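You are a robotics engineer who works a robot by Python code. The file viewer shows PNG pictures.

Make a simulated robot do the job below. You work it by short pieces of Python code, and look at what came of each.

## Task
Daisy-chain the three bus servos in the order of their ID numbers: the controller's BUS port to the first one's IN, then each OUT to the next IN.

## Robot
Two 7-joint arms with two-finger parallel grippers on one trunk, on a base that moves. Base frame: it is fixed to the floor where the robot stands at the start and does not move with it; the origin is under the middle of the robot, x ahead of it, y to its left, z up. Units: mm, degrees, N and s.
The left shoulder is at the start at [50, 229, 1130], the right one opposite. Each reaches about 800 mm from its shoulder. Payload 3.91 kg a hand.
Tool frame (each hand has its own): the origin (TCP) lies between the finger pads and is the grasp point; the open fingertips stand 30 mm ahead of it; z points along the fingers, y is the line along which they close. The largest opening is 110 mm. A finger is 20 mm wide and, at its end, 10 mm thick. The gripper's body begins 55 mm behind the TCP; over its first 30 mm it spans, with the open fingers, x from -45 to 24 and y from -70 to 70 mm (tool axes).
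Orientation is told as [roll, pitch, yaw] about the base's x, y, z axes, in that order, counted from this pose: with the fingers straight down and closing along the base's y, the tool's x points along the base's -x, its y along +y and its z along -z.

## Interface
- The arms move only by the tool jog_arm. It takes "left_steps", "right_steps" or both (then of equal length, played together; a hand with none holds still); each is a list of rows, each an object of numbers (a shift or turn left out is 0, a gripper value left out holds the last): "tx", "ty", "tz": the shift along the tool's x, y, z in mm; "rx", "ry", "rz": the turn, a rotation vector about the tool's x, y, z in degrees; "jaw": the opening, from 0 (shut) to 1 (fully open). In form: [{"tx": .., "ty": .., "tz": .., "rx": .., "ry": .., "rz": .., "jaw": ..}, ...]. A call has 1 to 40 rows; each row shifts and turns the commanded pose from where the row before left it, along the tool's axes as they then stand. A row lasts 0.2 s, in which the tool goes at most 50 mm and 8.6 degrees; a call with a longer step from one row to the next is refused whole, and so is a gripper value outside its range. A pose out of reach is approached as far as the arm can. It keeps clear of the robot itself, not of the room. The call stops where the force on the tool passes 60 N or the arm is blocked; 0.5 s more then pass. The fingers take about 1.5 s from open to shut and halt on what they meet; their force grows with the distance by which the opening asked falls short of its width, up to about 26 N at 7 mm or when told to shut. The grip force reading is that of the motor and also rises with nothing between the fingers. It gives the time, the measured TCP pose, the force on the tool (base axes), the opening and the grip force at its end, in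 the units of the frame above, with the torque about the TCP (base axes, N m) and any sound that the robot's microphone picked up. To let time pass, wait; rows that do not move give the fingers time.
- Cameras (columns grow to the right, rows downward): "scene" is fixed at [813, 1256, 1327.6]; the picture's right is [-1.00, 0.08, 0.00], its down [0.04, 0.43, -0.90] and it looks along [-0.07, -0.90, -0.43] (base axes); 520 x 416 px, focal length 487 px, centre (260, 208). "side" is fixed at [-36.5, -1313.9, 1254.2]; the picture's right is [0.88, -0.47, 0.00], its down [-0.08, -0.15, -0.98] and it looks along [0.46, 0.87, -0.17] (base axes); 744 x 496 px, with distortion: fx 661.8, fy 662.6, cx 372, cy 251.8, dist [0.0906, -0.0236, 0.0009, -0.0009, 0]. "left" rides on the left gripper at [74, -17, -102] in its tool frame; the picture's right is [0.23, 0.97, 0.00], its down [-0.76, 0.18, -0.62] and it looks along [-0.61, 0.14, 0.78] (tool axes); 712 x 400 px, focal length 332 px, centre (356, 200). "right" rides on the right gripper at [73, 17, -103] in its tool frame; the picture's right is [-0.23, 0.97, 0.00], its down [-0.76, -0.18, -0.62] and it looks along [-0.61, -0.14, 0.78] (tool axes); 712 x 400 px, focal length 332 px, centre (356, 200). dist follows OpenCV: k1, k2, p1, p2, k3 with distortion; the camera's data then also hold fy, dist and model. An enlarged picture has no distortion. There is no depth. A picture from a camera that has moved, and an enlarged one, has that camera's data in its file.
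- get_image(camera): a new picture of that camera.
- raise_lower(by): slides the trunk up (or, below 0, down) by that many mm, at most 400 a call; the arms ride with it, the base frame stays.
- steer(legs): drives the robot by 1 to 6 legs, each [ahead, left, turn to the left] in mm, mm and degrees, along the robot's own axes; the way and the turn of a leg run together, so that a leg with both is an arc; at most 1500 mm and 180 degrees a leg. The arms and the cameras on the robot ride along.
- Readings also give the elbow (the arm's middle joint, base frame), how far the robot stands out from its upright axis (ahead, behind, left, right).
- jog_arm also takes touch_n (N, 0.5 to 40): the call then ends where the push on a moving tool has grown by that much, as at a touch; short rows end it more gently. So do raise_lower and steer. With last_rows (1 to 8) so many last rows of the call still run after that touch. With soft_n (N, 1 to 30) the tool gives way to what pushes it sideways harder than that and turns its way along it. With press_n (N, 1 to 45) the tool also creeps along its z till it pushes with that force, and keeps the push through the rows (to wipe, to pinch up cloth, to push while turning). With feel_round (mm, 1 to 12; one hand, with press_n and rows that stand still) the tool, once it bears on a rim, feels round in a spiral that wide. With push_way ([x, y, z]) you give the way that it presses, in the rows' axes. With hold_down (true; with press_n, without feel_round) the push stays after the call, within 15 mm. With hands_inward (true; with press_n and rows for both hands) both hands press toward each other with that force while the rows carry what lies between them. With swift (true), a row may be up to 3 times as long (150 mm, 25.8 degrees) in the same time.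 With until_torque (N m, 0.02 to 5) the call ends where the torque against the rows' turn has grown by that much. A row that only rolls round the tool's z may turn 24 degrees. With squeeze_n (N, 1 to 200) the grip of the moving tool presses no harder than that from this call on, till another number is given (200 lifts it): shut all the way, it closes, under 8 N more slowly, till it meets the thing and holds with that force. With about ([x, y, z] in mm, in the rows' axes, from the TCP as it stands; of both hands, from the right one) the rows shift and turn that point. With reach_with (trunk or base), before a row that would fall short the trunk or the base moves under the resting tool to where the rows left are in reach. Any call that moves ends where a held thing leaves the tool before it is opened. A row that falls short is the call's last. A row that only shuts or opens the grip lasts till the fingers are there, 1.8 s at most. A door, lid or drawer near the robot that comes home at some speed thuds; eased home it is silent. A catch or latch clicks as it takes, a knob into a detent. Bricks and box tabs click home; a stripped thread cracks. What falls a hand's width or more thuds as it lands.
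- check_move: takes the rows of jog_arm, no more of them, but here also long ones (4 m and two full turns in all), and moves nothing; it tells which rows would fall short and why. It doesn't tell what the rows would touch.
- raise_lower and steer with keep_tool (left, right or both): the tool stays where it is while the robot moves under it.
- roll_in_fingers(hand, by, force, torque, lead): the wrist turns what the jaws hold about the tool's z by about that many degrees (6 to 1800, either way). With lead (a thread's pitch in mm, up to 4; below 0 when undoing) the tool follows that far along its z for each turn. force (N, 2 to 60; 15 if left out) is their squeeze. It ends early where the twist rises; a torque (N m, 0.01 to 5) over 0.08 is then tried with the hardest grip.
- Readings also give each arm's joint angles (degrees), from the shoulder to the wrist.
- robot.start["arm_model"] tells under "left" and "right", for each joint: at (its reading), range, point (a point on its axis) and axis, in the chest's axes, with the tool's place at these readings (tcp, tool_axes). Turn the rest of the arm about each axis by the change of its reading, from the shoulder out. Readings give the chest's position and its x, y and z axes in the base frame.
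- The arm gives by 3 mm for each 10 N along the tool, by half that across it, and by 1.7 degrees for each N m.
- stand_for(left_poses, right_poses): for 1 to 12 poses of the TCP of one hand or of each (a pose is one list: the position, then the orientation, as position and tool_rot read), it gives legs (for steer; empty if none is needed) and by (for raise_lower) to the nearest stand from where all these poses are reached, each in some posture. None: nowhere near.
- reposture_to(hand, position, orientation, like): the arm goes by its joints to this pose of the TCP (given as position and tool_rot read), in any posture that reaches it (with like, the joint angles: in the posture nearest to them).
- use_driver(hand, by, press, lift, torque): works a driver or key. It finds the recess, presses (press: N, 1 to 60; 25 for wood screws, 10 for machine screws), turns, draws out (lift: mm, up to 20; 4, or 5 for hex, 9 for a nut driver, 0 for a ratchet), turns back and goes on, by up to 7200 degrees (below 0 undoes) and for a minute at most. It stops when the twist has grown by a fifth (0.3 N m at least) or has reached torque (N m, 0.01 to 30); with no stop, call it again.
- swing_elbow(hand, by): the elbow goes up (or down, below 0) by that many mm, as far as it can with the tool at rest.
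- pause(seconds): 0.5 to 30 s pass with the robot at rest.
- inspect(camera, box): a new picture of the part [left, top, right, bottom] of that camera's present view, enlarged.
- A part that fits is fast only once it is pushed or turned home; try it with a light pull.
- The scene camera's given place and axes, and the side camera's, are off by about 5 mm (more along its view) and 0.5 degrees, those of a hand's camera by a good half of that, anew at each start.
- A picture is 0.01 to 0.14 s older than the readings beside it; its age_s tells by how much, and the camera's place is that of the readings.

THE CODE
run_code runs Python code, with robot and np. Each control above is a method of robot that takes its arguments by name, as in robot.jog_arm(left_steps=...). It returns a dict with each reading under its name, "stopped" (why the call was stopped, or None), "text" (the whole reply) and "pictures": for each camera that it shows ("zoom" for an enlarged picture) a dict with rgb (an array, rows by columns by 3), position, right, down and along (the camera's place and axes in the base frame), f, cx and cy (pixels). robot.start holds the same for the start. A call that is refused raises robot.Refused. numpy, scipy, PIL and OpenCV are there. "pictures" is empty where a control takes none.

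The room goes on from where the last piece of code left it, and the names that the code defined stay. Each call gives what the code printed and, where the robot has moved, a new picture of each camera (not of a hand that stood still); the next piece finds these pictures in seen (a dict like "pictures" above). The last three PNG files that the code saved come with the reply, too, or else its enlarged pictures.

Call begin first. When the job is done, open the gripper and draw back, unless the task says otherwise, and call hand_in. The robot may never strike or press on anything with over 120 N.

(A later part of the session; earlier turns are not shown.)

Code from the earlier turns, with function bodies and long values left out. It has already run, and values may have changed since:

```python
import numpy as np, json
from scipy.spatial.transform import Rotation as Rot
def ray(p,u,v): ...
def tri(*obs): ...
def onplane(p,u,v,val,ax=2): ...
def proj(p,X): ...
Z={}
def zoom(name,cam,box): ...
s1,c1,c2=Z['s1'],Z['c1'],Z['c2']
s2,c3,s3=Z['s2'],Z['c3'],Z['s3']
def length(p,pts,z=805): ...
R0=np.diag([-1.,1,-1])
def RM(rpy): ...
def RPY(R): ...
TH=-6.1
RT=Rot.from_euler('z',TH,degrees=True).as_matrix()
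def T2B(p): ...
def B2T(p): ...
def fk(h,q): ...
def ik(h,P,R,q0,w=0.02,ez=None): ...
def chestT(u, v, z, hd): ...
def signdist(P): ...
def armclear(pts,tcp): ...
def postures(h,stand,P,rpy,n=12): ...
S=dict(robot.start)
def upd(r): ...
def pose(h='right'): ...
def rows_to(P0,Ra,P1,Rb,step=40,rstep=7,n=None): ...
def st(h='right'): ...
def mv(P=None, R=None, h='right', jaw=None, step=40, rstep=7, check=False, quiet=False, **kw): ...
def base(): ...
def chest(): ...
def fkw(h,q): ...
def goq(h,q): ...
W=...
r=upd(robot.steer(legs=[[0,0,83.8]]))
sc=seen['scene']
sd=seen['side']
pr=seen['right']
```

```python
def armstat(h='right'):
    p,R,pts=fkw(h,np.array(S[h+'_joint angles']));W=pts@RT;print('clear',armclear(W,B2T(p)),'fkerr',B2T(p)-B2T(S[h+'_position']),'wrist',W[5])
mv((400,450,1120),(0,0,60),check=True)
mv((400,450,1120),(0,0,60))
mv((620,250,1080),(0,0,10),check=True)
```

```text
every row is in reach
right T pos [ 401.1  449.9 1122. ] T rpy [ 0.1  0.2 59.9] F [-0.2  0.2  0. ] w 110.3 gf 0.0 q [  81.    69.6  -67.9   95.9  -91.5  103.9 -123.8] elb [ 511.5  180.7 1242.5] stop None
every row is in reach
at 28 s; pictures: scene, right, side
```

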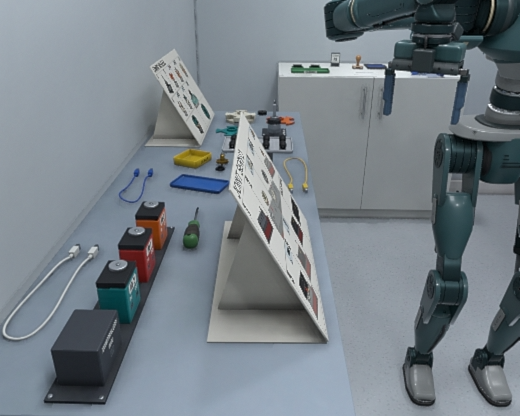

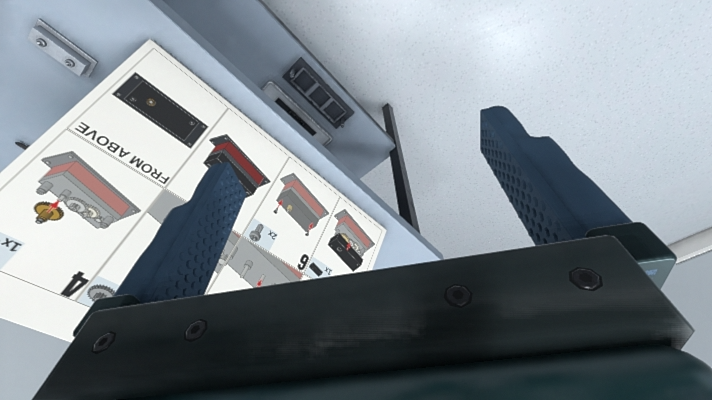

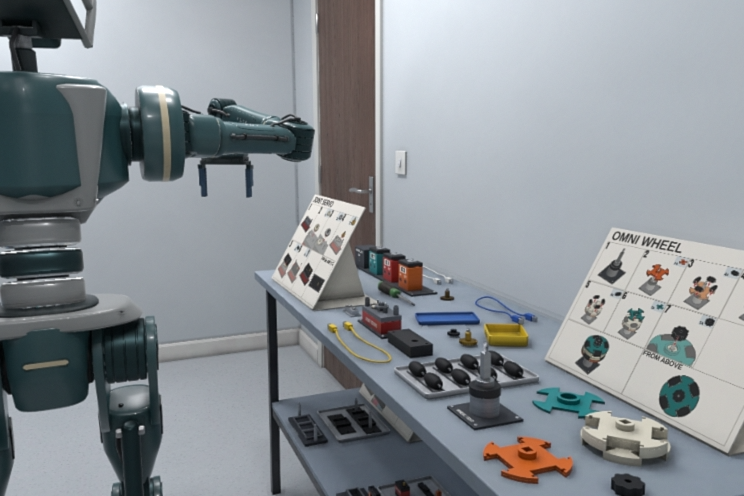

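```python
mv((560,200,1060),(0,0,10));armstat()
mv((570,130,920),(0,0,0),check=True)
mv((570,130,920),(0,0,0));armstat()
```

```text
right T pos [ 559.4  201.  1061.8] T rpy [ 0.1  0.1 10.3] F [ 0.1 -0.4  1.1] w 110.3 gf 0.0 q [  75.8  123.1  -83.1  114.7  -85.1   82.1 -107.8] elb [ 501.6  -91.3 1289.7] stop None
clear [533.  287.3 198.9] fkerr [ 0.  -0.5 -1.1] wrist [ 559.3  200.2 1250.7]
every row is in reach
right T pos [571.6 127.9 917.3] T rpy [-0.1 -0.2  0. ] F [-0.4  0.2  0.5] w 110.3 gf 0.0 q [  78.6  125.1 -114.9  110.6  -96.6   55.8 -103.2] elb [ 494.2 -106.7 1275.3] stop None
clear [543.  261.1 214.1] fkerr [-0.2 -0.7  0.7] wrist [ 570.7  127.8 1108. ]
at 31 s; pictures: scene, right, side
```

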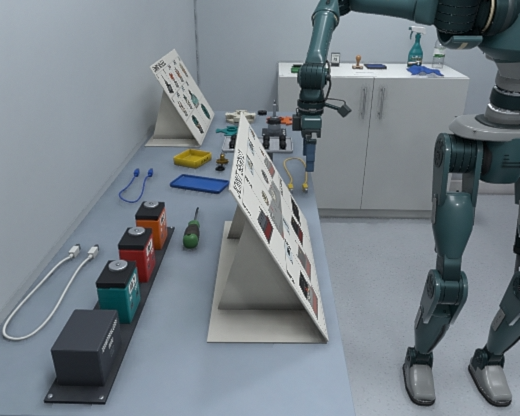

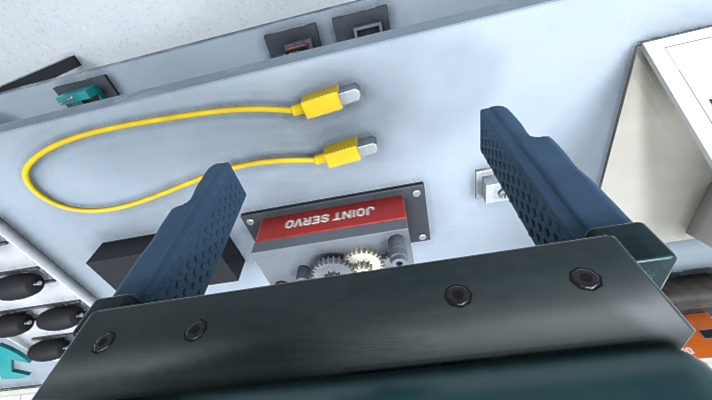

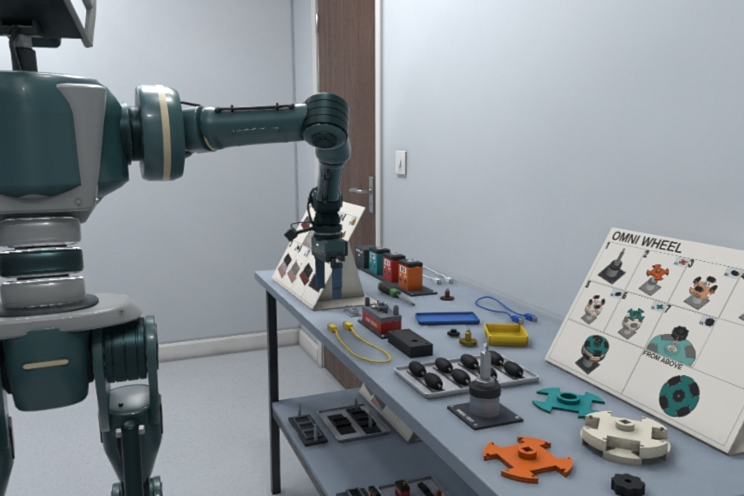

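```python
zoom('y1','right',[280,72,400,178])
mv((540,150,860),(0,0,0))
def zat(name,X,cam='right',w=120,h=None):
    p=robot.get_image(camera=cam)['pictures'][cam];c=proj(p,T2B(X));H,Wd=p['rgb'].shape[:2]
    h=h or w*H/Wd
    l=np.clip(c[0]-w/2,0,Wd-w);t=np.clip(c[1]-h/2,0,H-h)
    return zoom(name,cam,[l,t,l+w,t+h])
zat('y2',(600,130,808),w=160);
```

```text
right T pos [540.7 151.3 859.2] T rpy [ 0.2 -0.3 -0.2] F [-0.9 -0.4 -0.1] w 110.3 gf 0.0 q [  81.   115.2 -127.2  109.5 -104.3   45.9  -90.5] elb [ 516.1  -61.8 1260.5] stop None
at 32 s; pictures: scene, right, side, 043_zoom.png, 046_zoom.png
```

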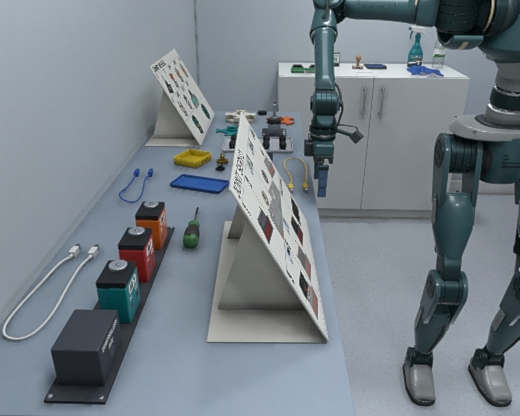

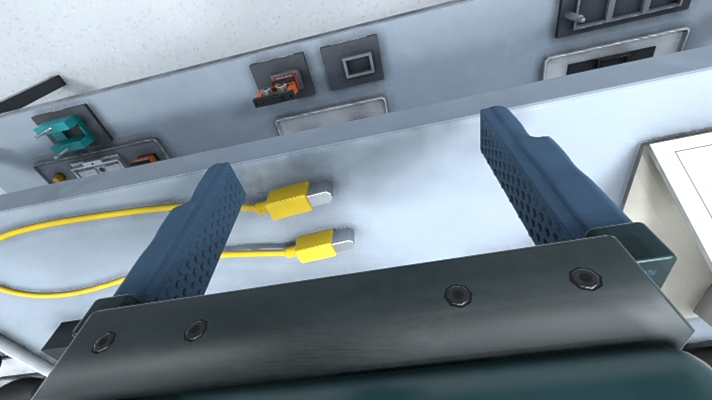

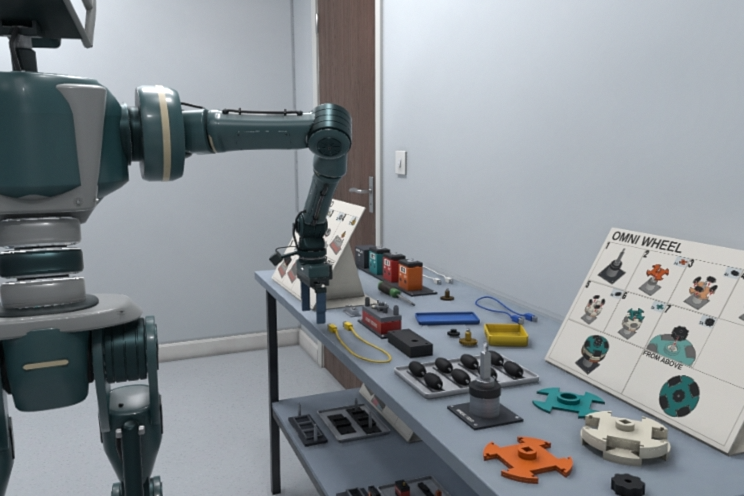

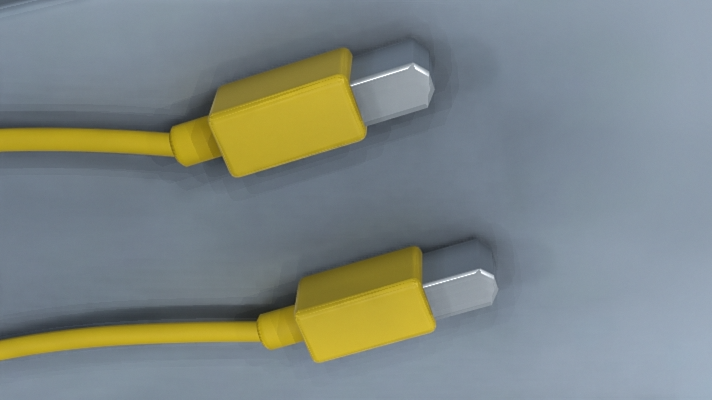

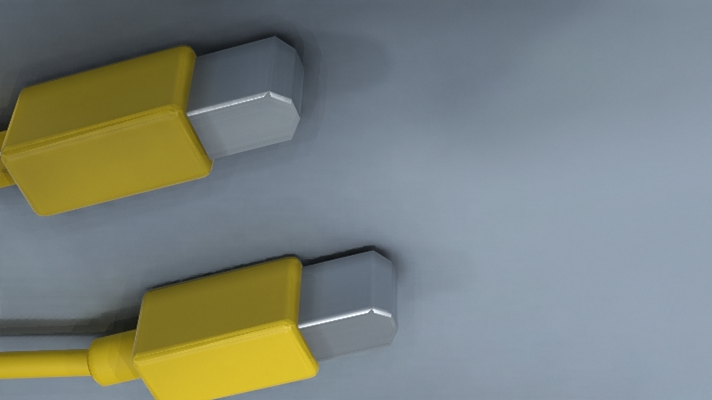

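```python
a,b=Z['y1'],Z['y2']
for n,p,q in [('rear near top',(211,116),(3,153)),('front near top',(348,74),(183,107)),('front far top',(366,135),(212,171)),('rear far top',(233,177),(40,215)),('front near bot',(348,48),(191,45)),
 ('nose top near',(414,64),(269,93)),('nose bot near',(410,39),(275,37)),('tip near',(429,73),(292,101)),('tip far',(434,90),(300,120)),('nose top far',(428,106),(291,140)),
 ('2 rear near top',(296,306),(134,358)),('2 front near top',(420,276),(297,321)),('2 front far top',(436,326),(318,372)),('2 nose',(481,269),(372,310))]:
    X,e=tri((a,*p),(b,*q));print(n,B2T(X),e)
```

```text
rear near top [569.5  94.2 823.4] [0.7 0.7]
front near top [568.  117.7 823. ] [0.6 0.6]
front far top [578.7 117.9 822.6] [0.6 0.6]
rear far top [581.   94.  822.2] [0.6 0.6]
front near bot [568.6 116.9 809.1] [0.6 0.6]
nose top near [569.2 128.1 822. ] [0.7 0.7]
nose bot near [569.5 127.7 809.6] [0.4 0.4]
tip near [571.5 130.2 821.1] [0.6 0.6]
tip far [574.4 130.4 821.4] [0.6 0.6]
nose top far [576.2 128.9 822.7] [0.7 0.7]
2 rear near top [606.   98.  825.3] [0.5 0.5]
2 front near top [606.4 120.8 823.1] [0.4 0.4]
2 front far top [617.  121.1 823.1] [0.6 0.6]
2 nose [607.8 131.3 822.2] [0.8 0.8]
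at 32 s; pictures: none, as the robot has not moved
```

```python
mv((605,120,870),(0,0,0))
zat('y3',(575,115,815),w=130)
mv((510,120,870),(0,-35,0),check=True)
mv((510,120,870),(0,-35,0))
zat('y4',(590,115,815),w=130);
```

```text
right T pos [601.4 118.3 868.6] T rpy [ 0.3  0.3 -0.1] F [ 0.1  0.6 -0.4] w 110.3 gf 0.1 q [  79.   119.4 -123.    99.4  -90.8   47.  -110.8] elb [ 507.   -81.2 1265.9] stop None
every row is in reach
right T pos [512.8 122.3 871.7] T rpy [ -0.5 -35.1   0.3] F [ 1.3 -0.3 -0.4] w 110.3 gf 0.1 q [  10.6  100.4  -84.1  130.4 -164.    67.   -14.9] elb [ 534.7   52.1 1285.9] stop None
at 36 s; pictures: scene, right, side, 050_zoom.png, 054_zoom.png
```

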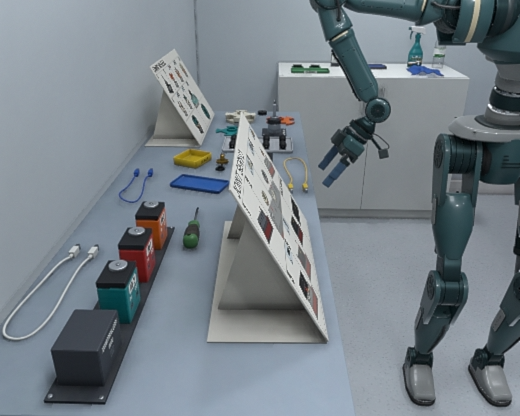

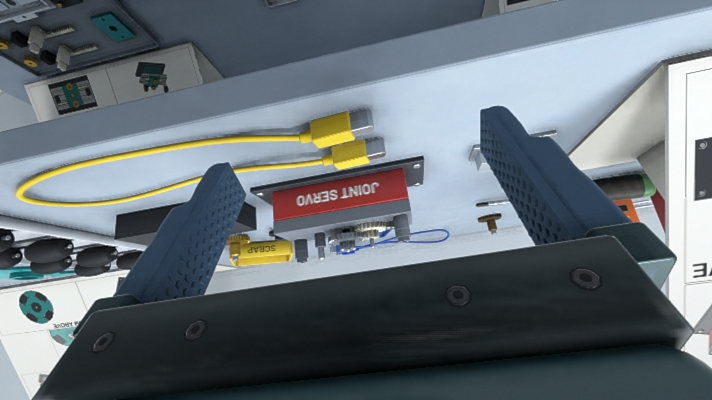

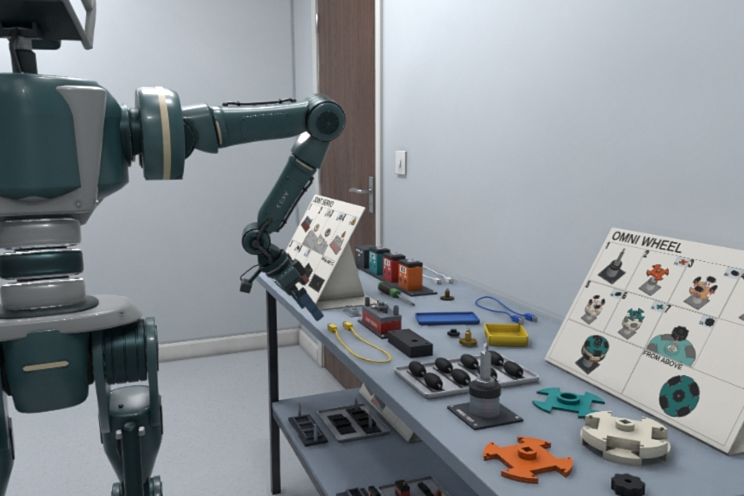

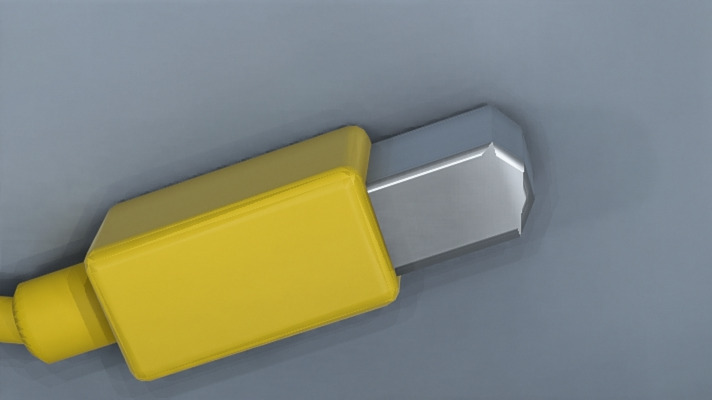

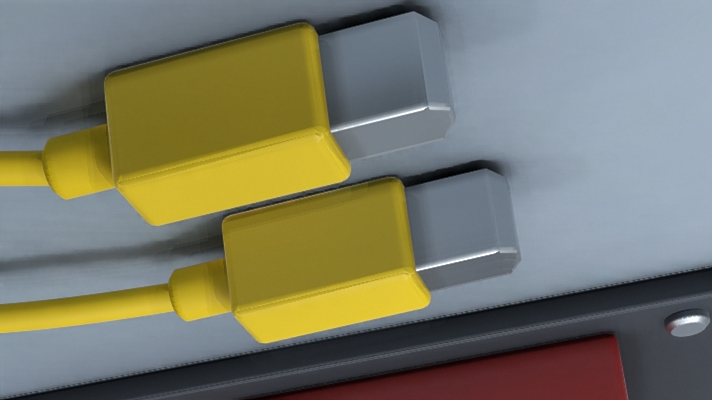

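```python
a,b=Z['y3'],Z['y4']
for n,p,q in [('rear near top',(87,260),(116,182)),('front near top',(357,170),(326,129)),('front far top',(398,297),(349,176)),('rear far top',(140,380),(154,225)),('front near bot',(358,126),(310,21)),
 ('nose top near',(492,144),(429,104)),('nose bot near',(489,103),(413,11)),('tip near',(524,170),(450,109)),('tip far',(526,199),(454,124)),('nose top far',(520,235),(446,138)),('nose root near',(367,190),(331,131))]:
    X,e=tri((a,*p),(b,*q));print(n,B2T(X),e)
print(B2T(a['position']),B2T(b['position']))
r=upd(robot.pause(seconds=1));st()
```

```text
rear near top [574.5  90.5 814.4] [0.4 0.4]
front near top [572.8 115.3 814.2] [0.2 0.2]
front far top [583.7 115.9 814.8] [0.3 0.3]
rear far top [585.4  91.6 815.1] [0.3 0.3]
front near bot [572.8 115.  800.4] [0. 0.]
nose top near [573.6 126.9 813.3] [0.1 0.1]
nose bot near [573.3 126.8 801.6] [0.1 0.1]
tip near [576.4 129.  812.9] [0.1 0.1]
tip far [578.5 128.8 813.7] [0.1 0.1]
nose top far [581.3 127.6 813.8] [0. 0.]
nose root near [574.7 115.6 813.5] [0.2 0.2]
[531.5 134.7 972.7] [393.4 140.2 913.2]
right T pos [512.7 122.4 871.9] T rpy [ -0.5 -35.1   0.3] F [-0.3  0.5 -0.1] w 110.3 gf 0.1 q [  10.8  100.5  -84.2  130.4 -164.    66.9  -15. ] elb [ 534.7   52.1 1285.9] stop None
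at 37 s; pictures: scene, side
```

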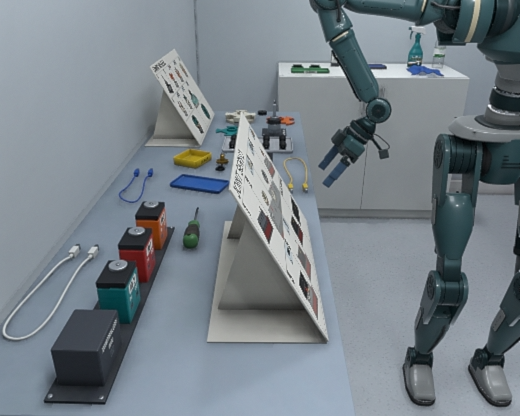

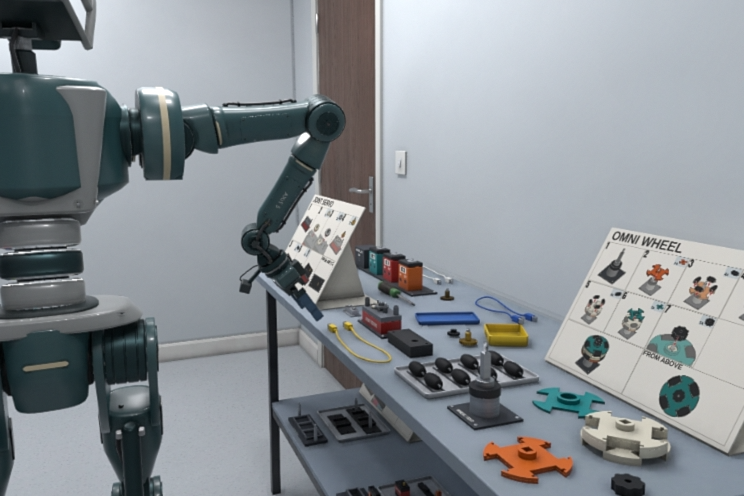

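```python
mv((540,120,950),(0,0,0))
mv((570,120,1130),(0,0,0));armstat()
def drive(u,v,hd=90):
    x,y,h0=S['robot x, y, heading'];d=T2B([u,v,0])-np.array([x,y,0]);c,s=np.cos(np.radians(h0)),np.sin(np.radians(h0))
    leg=[float(c*d[0]+s*d[1]),float(-s*d[0]+c*d[1]),float(hd+TH-h0)]
    if abs(leg[2])<1.0: leg[2]=0.
    r=upd(robot.steer(legs=[leg]));print(leg,r['stopped']);base();st()
drive(230,300)
```

```text
right T pos [539.4 120.  949.1] T rpy [0.1 0.1 0.2] F [-0.   1.   0.2] w 110.3 gf 0.0 q [ -27.5  134.2  -68.   120.2 -128.4  -14.1  -34.9] elb [ 462.   156.1 1430.4] stop None
right T pos [ 556.1  120.  1034.4] T rpy [0.1 0.  0.1] F [-0.1  0.8  0.6] w 110.3 gf 0.0 q [ -14.7  146.7  -76.2  121.1 -162.6  -24.5   -3.8] elb [ 414.9  124.5 1491.4] stop None
clear [564.2 318.6 251.7] fkerr [ 0.   1.1 -0.2] wrist [ 556.5  120.6 1224.2]
[294.6737679854747, -229.61770123360898, 0.0] None
base T [226.4 294.2] hd 90.5 chest [ 227.7  297.6 1251.3] travel [-470.0, 33.0] out [462.0, 295.0, 343.0, 601.0]
right T pos [ 782.9  417.8 1035.2] T rpy [0.2 0.2 0.3] F [-1.  -0.5  0.1] w 109.8 gf 0.1 q [ -14.7  146.8  -76.2  121.1 -162.6  -24.7   -4.1] elb [ 643.2  417.4 1488.9] stop None
at 53 s; pictures: scene, right, left, side
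```

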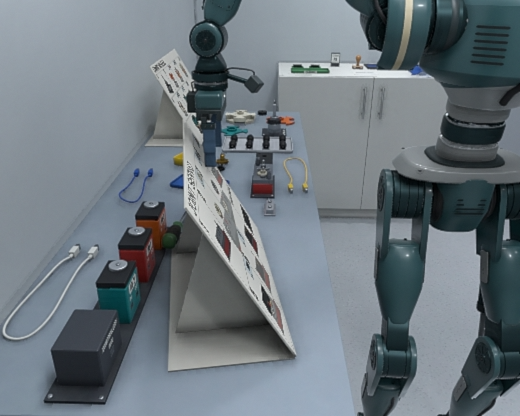

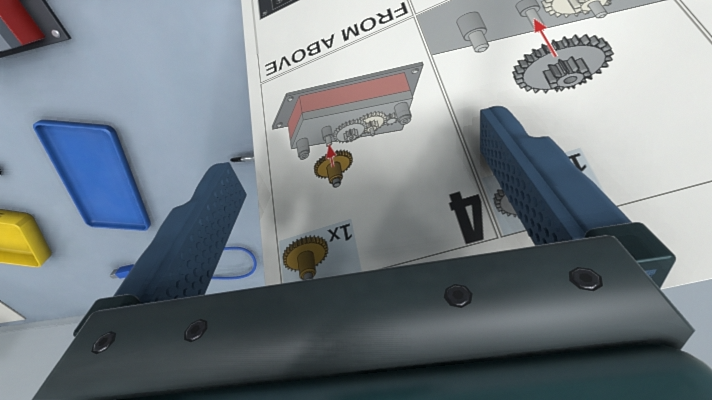

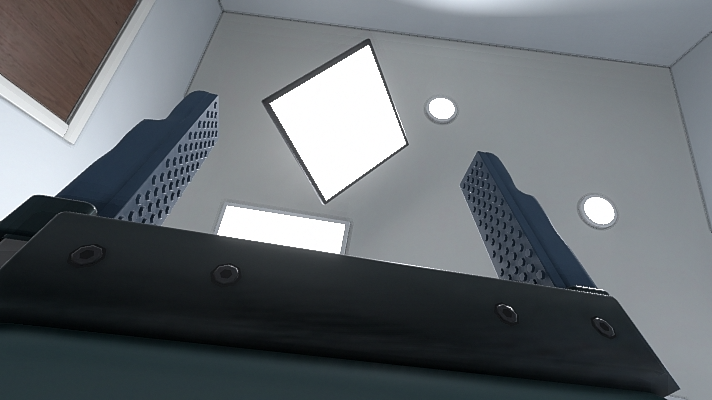

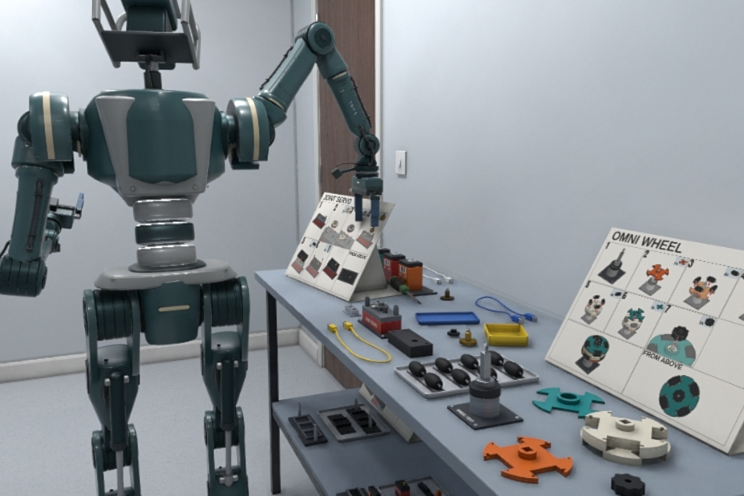

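```python
drive(100,294)
zoom('m1','scene',[130,100,330,380]);zoom('m2','side',[270,180,450,320]);zoom('m3','scene',[110,180,230,276]);
```

```text
[0.877339437661318, 126.41350302707079, 0.0] None
base T [102.3 299.5] hd 90.8 chest [ 103.   296.5 1251.3] travel [-470.0, 33.0] out [462.0, 295.0, 344.0, 600.0]
right T pos [ 655.9  417.7 1035.7] T rpy [0.2 0.1 0.3] F [-1.1  0.6 -0.2] w 110.0 gf 0.0 q [ -14.7  146.8  -76.2  121.2 -162.5  -24.6   -4.1] elb [ 515.8  416.6 1488.4] stop None
at 54 s; pictures: scene, right, left, side, 063_zoom.png, 064_zoom.png, 065_zoom.png
```

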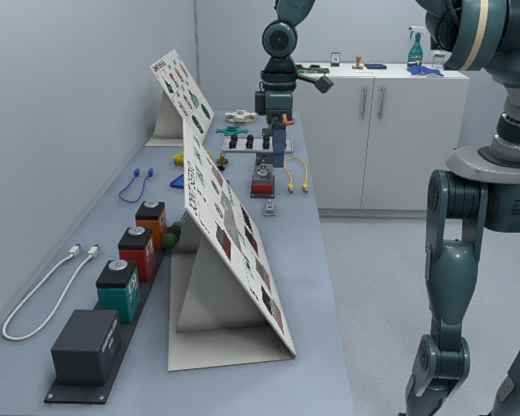

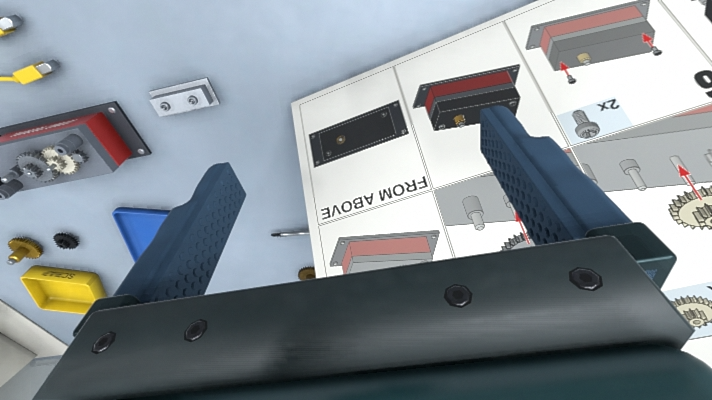

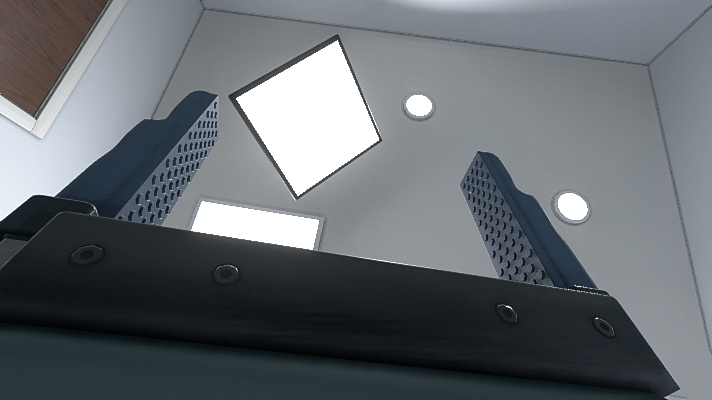

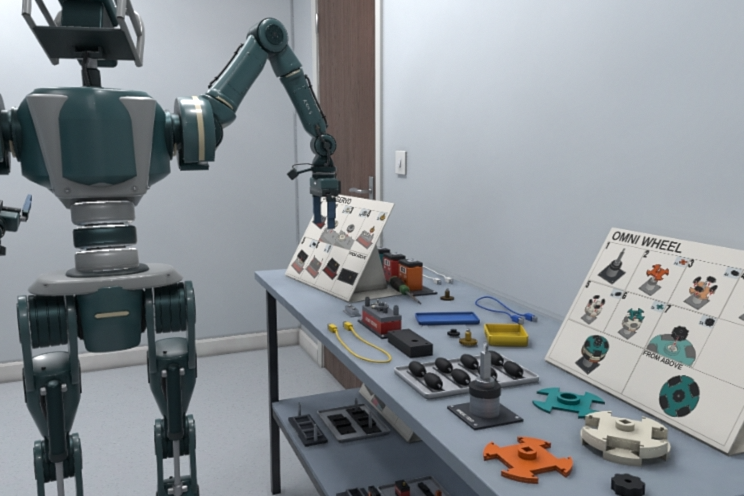

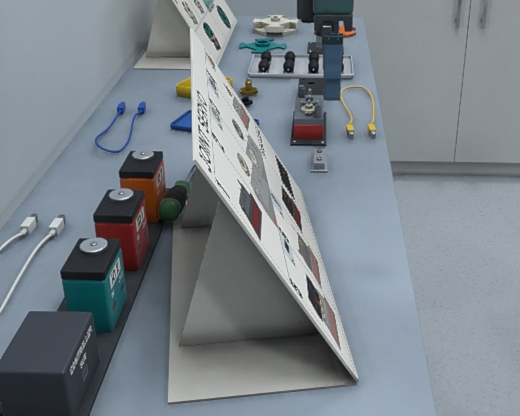

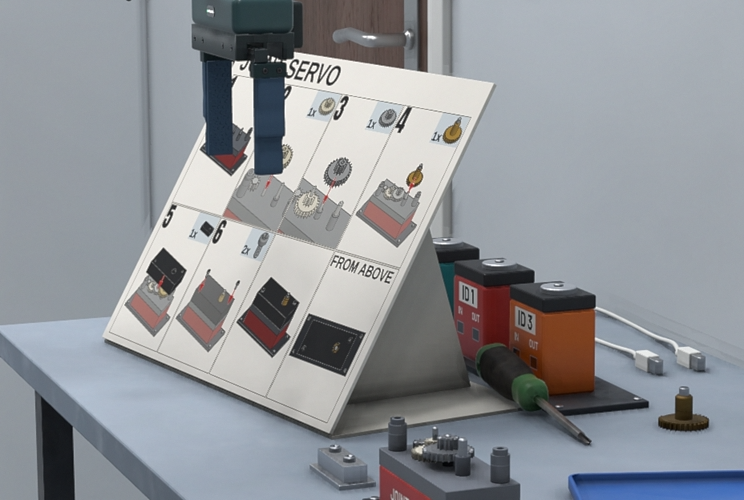

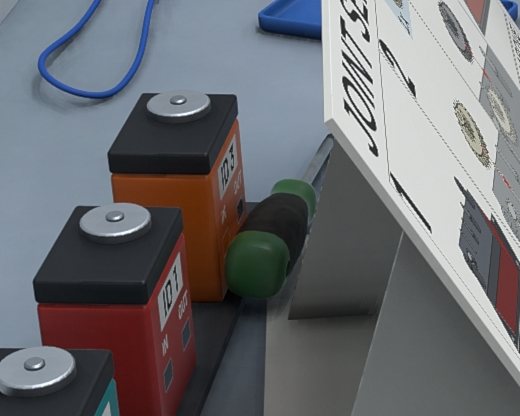

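```python
m1,m2,m3=Z['m1'],Z['m2'],Z['m3']
print('orig');
for n,p,uv in [('base nearL',c3,(353,387)),('base farL',c3,(160,387)),('base farR',c3,(188,194)),('base nearR',s2,(318,391))]: print(n,B2T(onplane(p,*uv,802)))
print('top R',B2T(tri((s2,481,70),(c3,215,22))[0]),'top L',B2T(tri((s2,325,29),(c3,195,143))[0]))
print('now')
for n,p,uv in [('base nearL',m1,(357,380)),('base farL',m1,(168,402)),('base nearR',m2,(332,436)),('base nearL',m2,(104,340))]: print(n,B2T(onplane(p,*uv,802)))
print('top R',B2T(tri((m2,494,84),(m1,194,28))[0]),'top L',B2T(onplane(m1,194,160,1066)))
print('sd orig: handle end',B2T(tri((s1,218,310),(c1,487,185))[0]),'collar',B2T(tri((s1,325,373),(c1,503,108))[0]),'tip',B2T(tri((s1,434,438),(c1,513,60))[0]))
print('sd now: handle end',B2T(tri((m2,487,360),(m3,254,270))[0]),'collar',B2T(tri((m2,540,402),(m3,300,184))[0]),'tip',B2T(onplane(m2,590,443,803)))
```

```text
orig
base nearL [582.2 731.1 802. ]
base farL [772.9 735.8 802. ]
base farR [782.4 320.9 802. ]
base nearR [586.3 316.2 802. ]
top R [ 738.9  333.2 1063.3] top L [ 728.7  744.2 1067.7]
now
base nearL [635.4 763.4 802. ]
base farL [823.2 798.7 802. ]
base nearR [703.  360.9 802. ]
base nearL [629.4 773.4 802. ]
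top R [ 847.7  385.2 1065.3] top L [ 780.4  795.1 1066. ]
sd orig: handle end [839.2 460.1 819.9] collar [845.9 348.7 813.9] tip [854.3 254.1 804.5]
sd now: handle end [882.4 469.2 826.7] collar [880.5 359.1 815.3] tip [876.3 264.3 803. ]
at 54 s; pictures: none, as the robot has not moved
```

```python
class Halt(Exception): pass
def tp(h='right'):
    P,R=pose(h);return B2T(P),RT.T@R
def mv(P=None,R=None,h='right',jaw=None,step=35,rstep=6,quiet=False,tol=7,fix=0,**kw):
    P0,Ra=pose(h)
    P1=P0 if P is None else T2B(P)
    Rb=Ra if R is None else RT@(RM(R) if np.ndim(R)==1 else R)
    rows=rows_to(P0,Ra,P1,Rb,step,rstep)
    if len(rows)>40: raise Halt('too many rows')
    if jaw is not None:
        for x in rows: x['jaw']=float(jaw)
    c=robot.check_move(**{h+'_steps':rows})['text']
    if 'every row is in reach' not in c: raise Halt(c)
    r=upd(robot.jog_arm(**{h+'_steps':rows},**kw))
    P2,R2=pose(h);e=np.linalg.norm(P2-P1);ea=np.degrees(Rot.from_matrix(R2.T@Rb).magnitude())
    if 'touch_n' in kw and r['stopped']:
        st(h);return r
    if r['stopped'] or e>tol or ea>3:
        st(h);raise Halt(f'not reached: {e:.1f} mm {ea:.1f} deg {r["stopped"]}')
    for k in range(fix):
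        P2,R2=pose(h)
        if np.linalg.norm(P2-P1)<0.5 and np.degrees(Rot.from_matrix(R2.T@Rb).magnitude())<0.3: break
        r=upd(robot.jog_arm(**{h+'_steps':rows_to(P2,R2,P1,Rb,n=1)}))
    if not quiet: st(h)
    return r
def drive(u,v,hd=90,minz=1125,**kw):
    if tp()[0][2]<minz: raise Halt('hand too low to drive')
    x,y,h0=S['robot x, y, heading'];d=T2B([u,v,0])-np.array([x,y,0]);c,s=np.cos(np.radians(h0)),np.sin(np.radians(h0))
    leg=[float(c*d[0]+s*d[1]),float(-s*d[0]+c*d[1]),float(hd+TH-h0)]
    if abs(leg[2])<1.2: leg[2]=0.
    r=upd(robot.steer(legs=[leg],**kw));base();st()
    if r['stopped']: raise Halt(r['stopped'])
def ikT(P,rpy,q0,h='right',**kw):
    c,Rc=chest();R=RT@(RM(rpy) if np.ndim(rpy)==1 else rpy)
    return ik(h,Rc.T@(T2B(P)-c),Rc.T@R,np.array(q0,float),**kw)
drive(-70,250,minz=1000)
q,e=ikT((450,580,1130),(0,0,0),[80,95,-90,95,-90,90,-100]);print(q,e,B2T(fkw('right',q)[2][3]))
```

```text
base T [-66.  246.9] hd 90.39999999999999 chest [ -64.7  248.8 1250.2] travel [-470.0, 33.0] out [462.0, 295.0, 342.0, 602.0]
right T pos [ 487.8  367.7 1034.5] T rpy [0.3 0.2 0.2] F [0.6 0.7 0. ] w 110.0 gf 0.0 q [ -14.7  146.8  -76.2  121.2 -162.5  -24.6   -4.1] elb [ 348.8  369.5 1490.5] stop None
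[ 90.1  96.5 -77.3 104.3 -86.8 102.5 -81.4] 0.0034207023559933106 [ 474.2  287.6 1254.3]
at 57 s; pictures: scene, right, left, side
```

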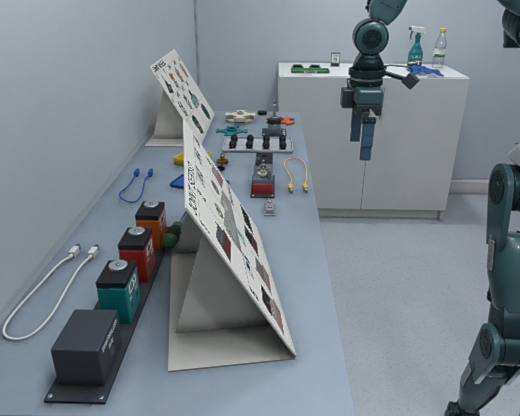

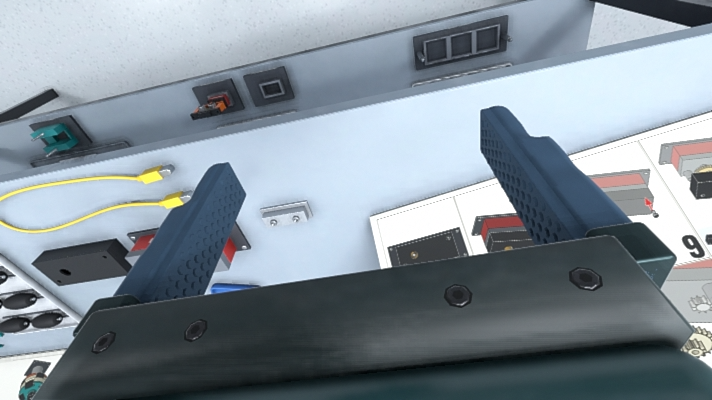

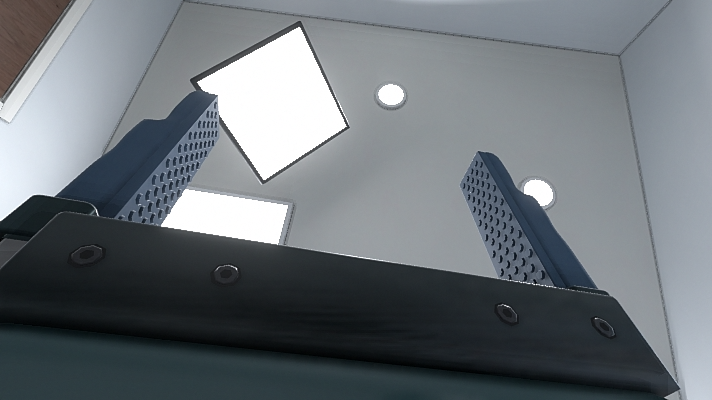

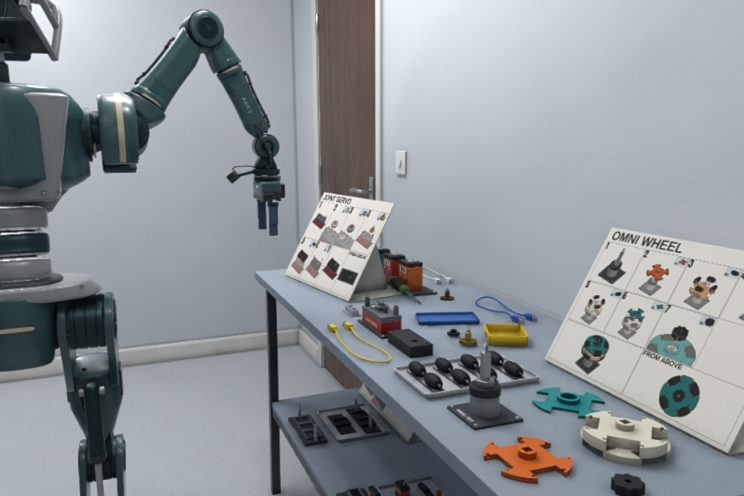

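```python
goq('right',q);base()
r=upd(robot.raise_lower(by=25));st();base()
```

```text
right T pos [ 450.2  581.1 1130.9] T rpy [-0.1  0.3  0.1] F [ 0.4 -0.2  0.7] w 110.0 gf 0.1 q [ 79.9  96.7 -67.5 103.6 -85.6 102.  -81.9] elb [ 471.2  290.  1256.4] stop None
base T [-66.4 246.7] hd 90.39999999999999 chest [ -67.1  248.  1245.9] travel [-470.0, 33.0] out [462.0, 295.0, 343.0, 590.0]
right T pos [ 449.8  579.  1154.5] T rpy [-0.1  0.2 -0.1] F [-0.7 -0.6 -0.1] w 110.0 gf 0.0 q [ 85.7  96.6 -73.4 103.8 -86.3 102.  -81.7] elb [ 472.2  287.8 1283.8] stop None
base T [-66.4 246.7] hd 90.39999999999999 chest [ -66.3  248.1 1275.1] travel [-495.0, 8.0] out [462.0, 295.0, 343.0, 590.0]
at 61 s; pictures: scene, right, left, side
```

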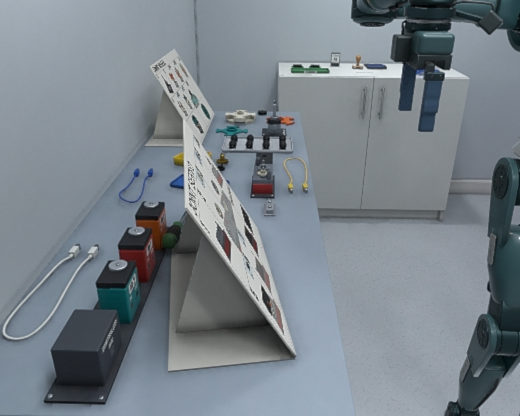

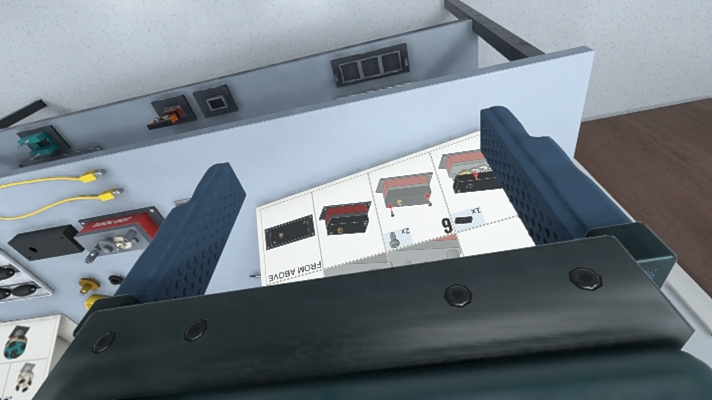

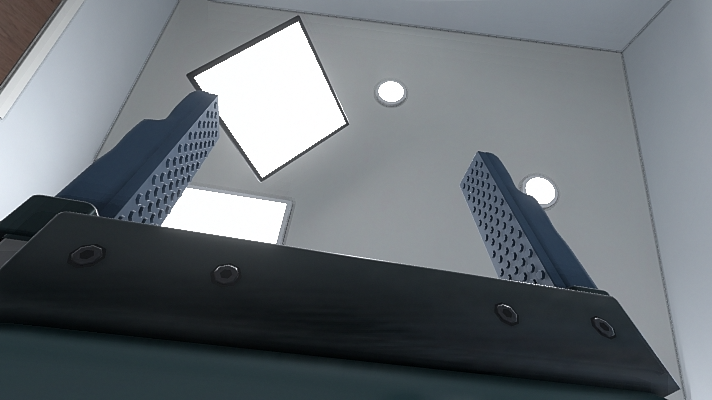

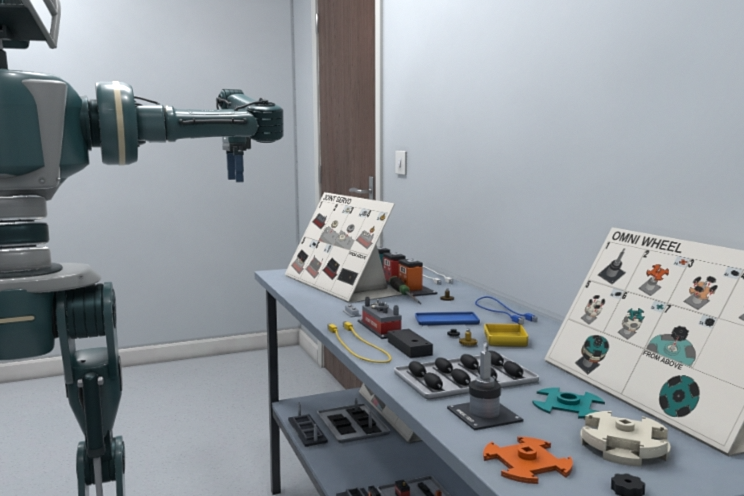

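```python
def Rz(a): return Rot.from_euler('z',a,degrees=True).as_matrix()
def Ry(a): return Rot.from_euler('y',a,degrees=True).as_matrix()
def Rx(a): return Rot.from_euler('x',a,degrees=True).as_matrix()
drive(250,250)
Rs=Rz(9.5)@Ry(30)@Rz(-90)@R0
E=np.array([816,590,1065.])
mv(E-Rs[:,2]*100,Rs)
mv(E-Rs[:,2]*50,Rs,jaw=0.6)
```

```text
base T [244.1 247.5] hd 90.5 chest [ 246.   252.7 1273.4] travel [-495.0, 8.0] out [462.0, 295.0, 343.0, 590.0]
right T pos [ 761.5  584.2 1155.3] T rpy [-0.   0.2 -0.1] F [0.5 0.2 0. ] w 110.0 gf 0.1 q [ 85.8  96.6 -73.3 103.8 -86.3 102.1 -81.7] elb [ 784.   290.1 1279.7] stop None
right T pos [ 866.9  596.9 1149.9] T rpy [-29.8  -0.2 -80.5] F [-0.3  0.3 -0.8] w 110.0 gf 0.0 q [ 96.9  80.4 -89.2  46.1 -70.9 116.1 -36.7] elb [ 778.1  376.7 1281.4] stop None
right T pos [ 841.1  595.  1111.6] T rpy [-30.3  -0.2 -80.4] F [-0.3  0.4 -0.5] w 66.5 gf 0.0 q [ 90.7  85.2 -90.7  57.7 -64.9 107.6 -32.5] elb [ 781.2  354.  1274.7] stop None
at 71 s; pictures: scene, right, left, side
```

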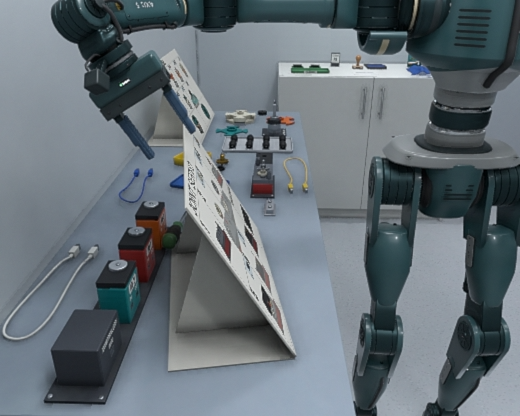

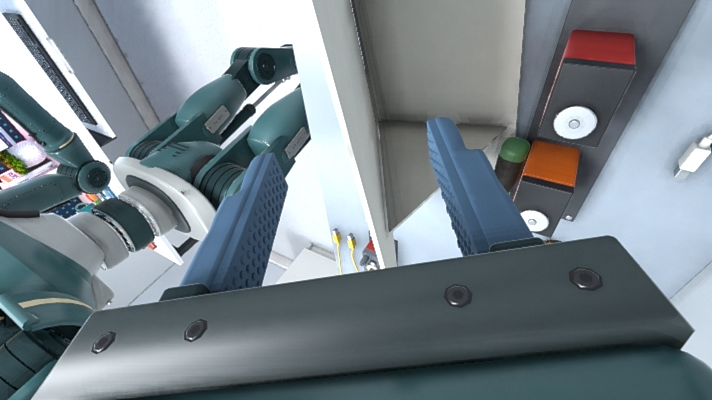

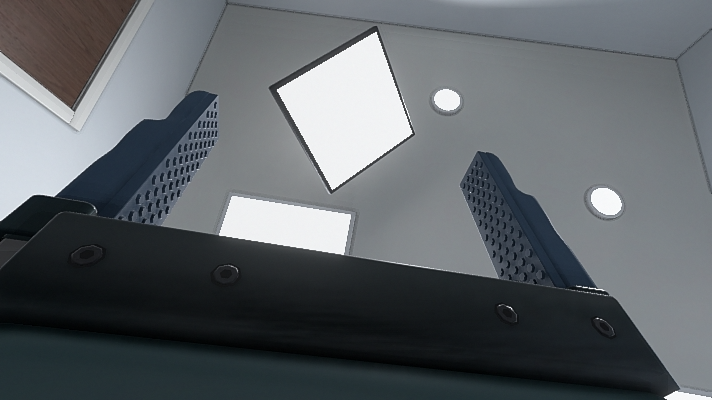

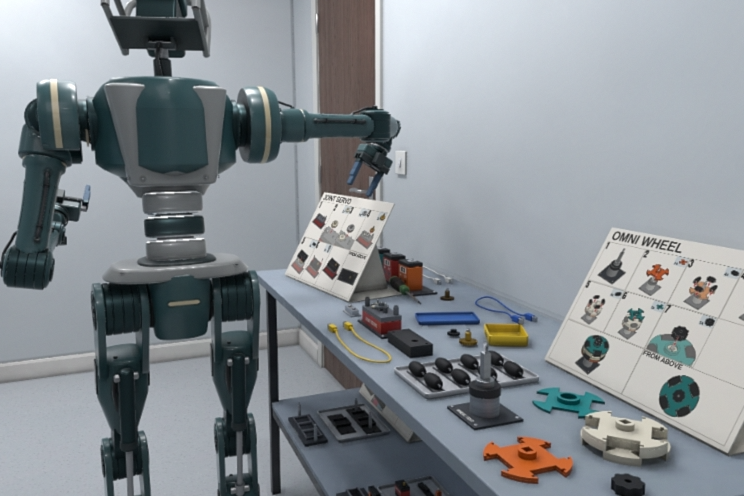

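```python
pr=seen['right'];P,R=pose()
def tool2px(p,x): 
    P,R=pose();return proj(p,P+R@np.array(x,float))
for x in [(10,-33.2,30),(-10,-33.2,30),(10,33.2,30),(-10,33.2,30)]: print(x,tool2px(pr,x))
def ontool(p,u,v,val,ax=2):
    P,R=pose();o,d=ray(p,u,v);o=R.T@(o-P);d=R.T@d;return o+d*(val-o[ax])/d[ax]
for uv in [(313,0),(323,0),(350,150),(359,150),(380,265),(386,265)]: print(uv,ontool(pr,*uv,53))
zoom('t','right',[250,60,480,290]);
```

```text
(10, -33.2, 30) [280.4 141.8]
(-10, -33.2, 30) [295.5 177.6]
(10, 33.2, 30) [429.3 109.6]
(-10, 33.2, 30) [433.4 150.2]
(313, 0) [56.8 -5.3 53. ]
(323, 0) [55.8 -1.4 53. ]
(350, 150) [-14.   -7.3  53. ]
(359, 150) [-15.1  -2.6  53. ]
(380, 265) [-109.4   -8.9   53. ]
(386, 265) [-110.4   -4.7   53. ]
at 71 s; pictures: 078_zoom.png
```

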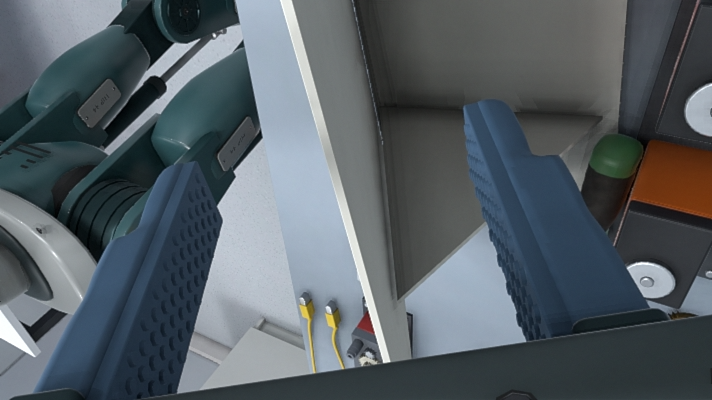

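```python
P,R=tp()
mv(P+R@np.array([0,-2.5,62]),Rz(1)@R,step=20,touch_n=5)
def grip(w,h='right',n=1,**kw):
    r=upd(robot.jog_arm(**{h+'_steps':[{'jaw':float(np.clip(w/110,0,1))}]+[{}]*n},**kw));st(h);return r
if not S['stopped']:
    grip(20);grip(0,n=3)
```

```text
right T pos [ 808.6  589.3 1056.3] T rpy [-30.3  -0.2 -79.4] F [-0.1  0.2 -0.5] w 66.5 gf 0.0 q [ 83.8  88.4 -94.1  68.6 -60.5  96.3 -31. ] elb [ 784.3  337.  1271.6] stop None
right T pos [ 808.5  589.2 1056.2] T rpy [-30.3  -0.2 -79.4] F [-1.   0.9  0.5] w 20.3 gf 0.1 q [ 83.8  88.4 -94.2  68.6 -60.4  96.3 -31. ] elb [ 784.3  337.  1271.6] stop None
right T pos [ 808.   588.6 1057.7] T rpy [-30.4  -0.5 -79.9] F [-1.4 -0.4  2.1] w 2.8 gf 26.2 q [ 83.9  88.4 -94.1  68.5 -60.3  96.3 -30.4] elb [ 784.3  337.  1271.6] stop None
at 77 s; pictures: scene, right, side
```

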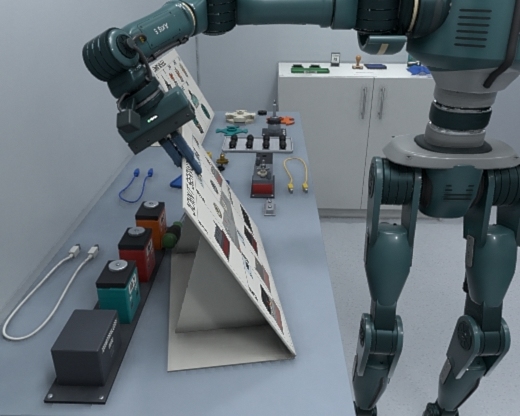

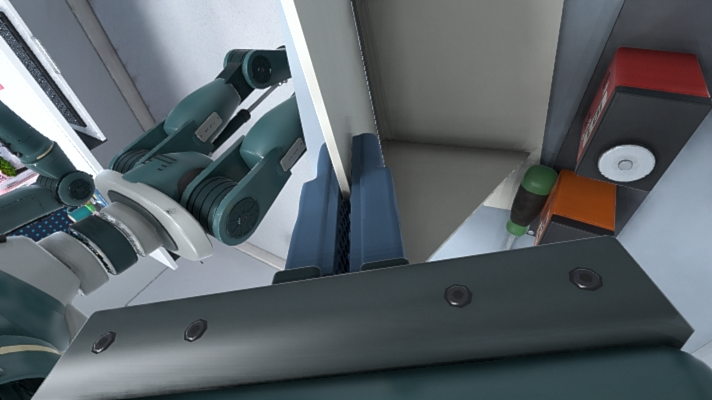

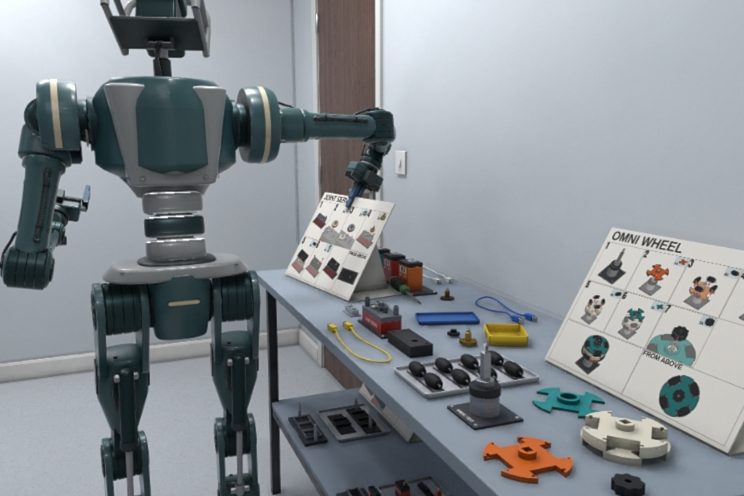

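```python
P,R=tp()
mv(P+[-35,-3,2],Rz(-2)@R,step=6,touch_n=10)
if not S['stopped']:
    mv(P+[-88,-51,1],Rz(-9.5)@R,step=8,rstep=1,touch_n=10)
zoom('c3b','scene',[190,100,350,360]);zoom('s2b','side',[255,185,405,345]);
```

```text
right T pos [ 773.4  586.2 1057.9] T rpy [-29.8  -0.4 -81.2] F [ 0.5 -0.2 -0.3] w 2.8 gf 25.9 q [ 83.4  91.9 -93.2  79.5 -60.3  92.  -22.6] elb [ 789.7  316.7 1272.8] stop None
right T pos [ 718.6  538.4 1060.3] T rpy [-30.7   0.  -89.4] F [-0.3 -0.3  0.2] w 2.8 gf 26.3 q [ 81.9 105.2 -92.5 101.6 -59.3  82.8  -8.6] elb [ 780.3  243.  1277.7] stop None
at 82 s; pictures: scene, right, side, 088_zoom.png, 089_zoom.png
```

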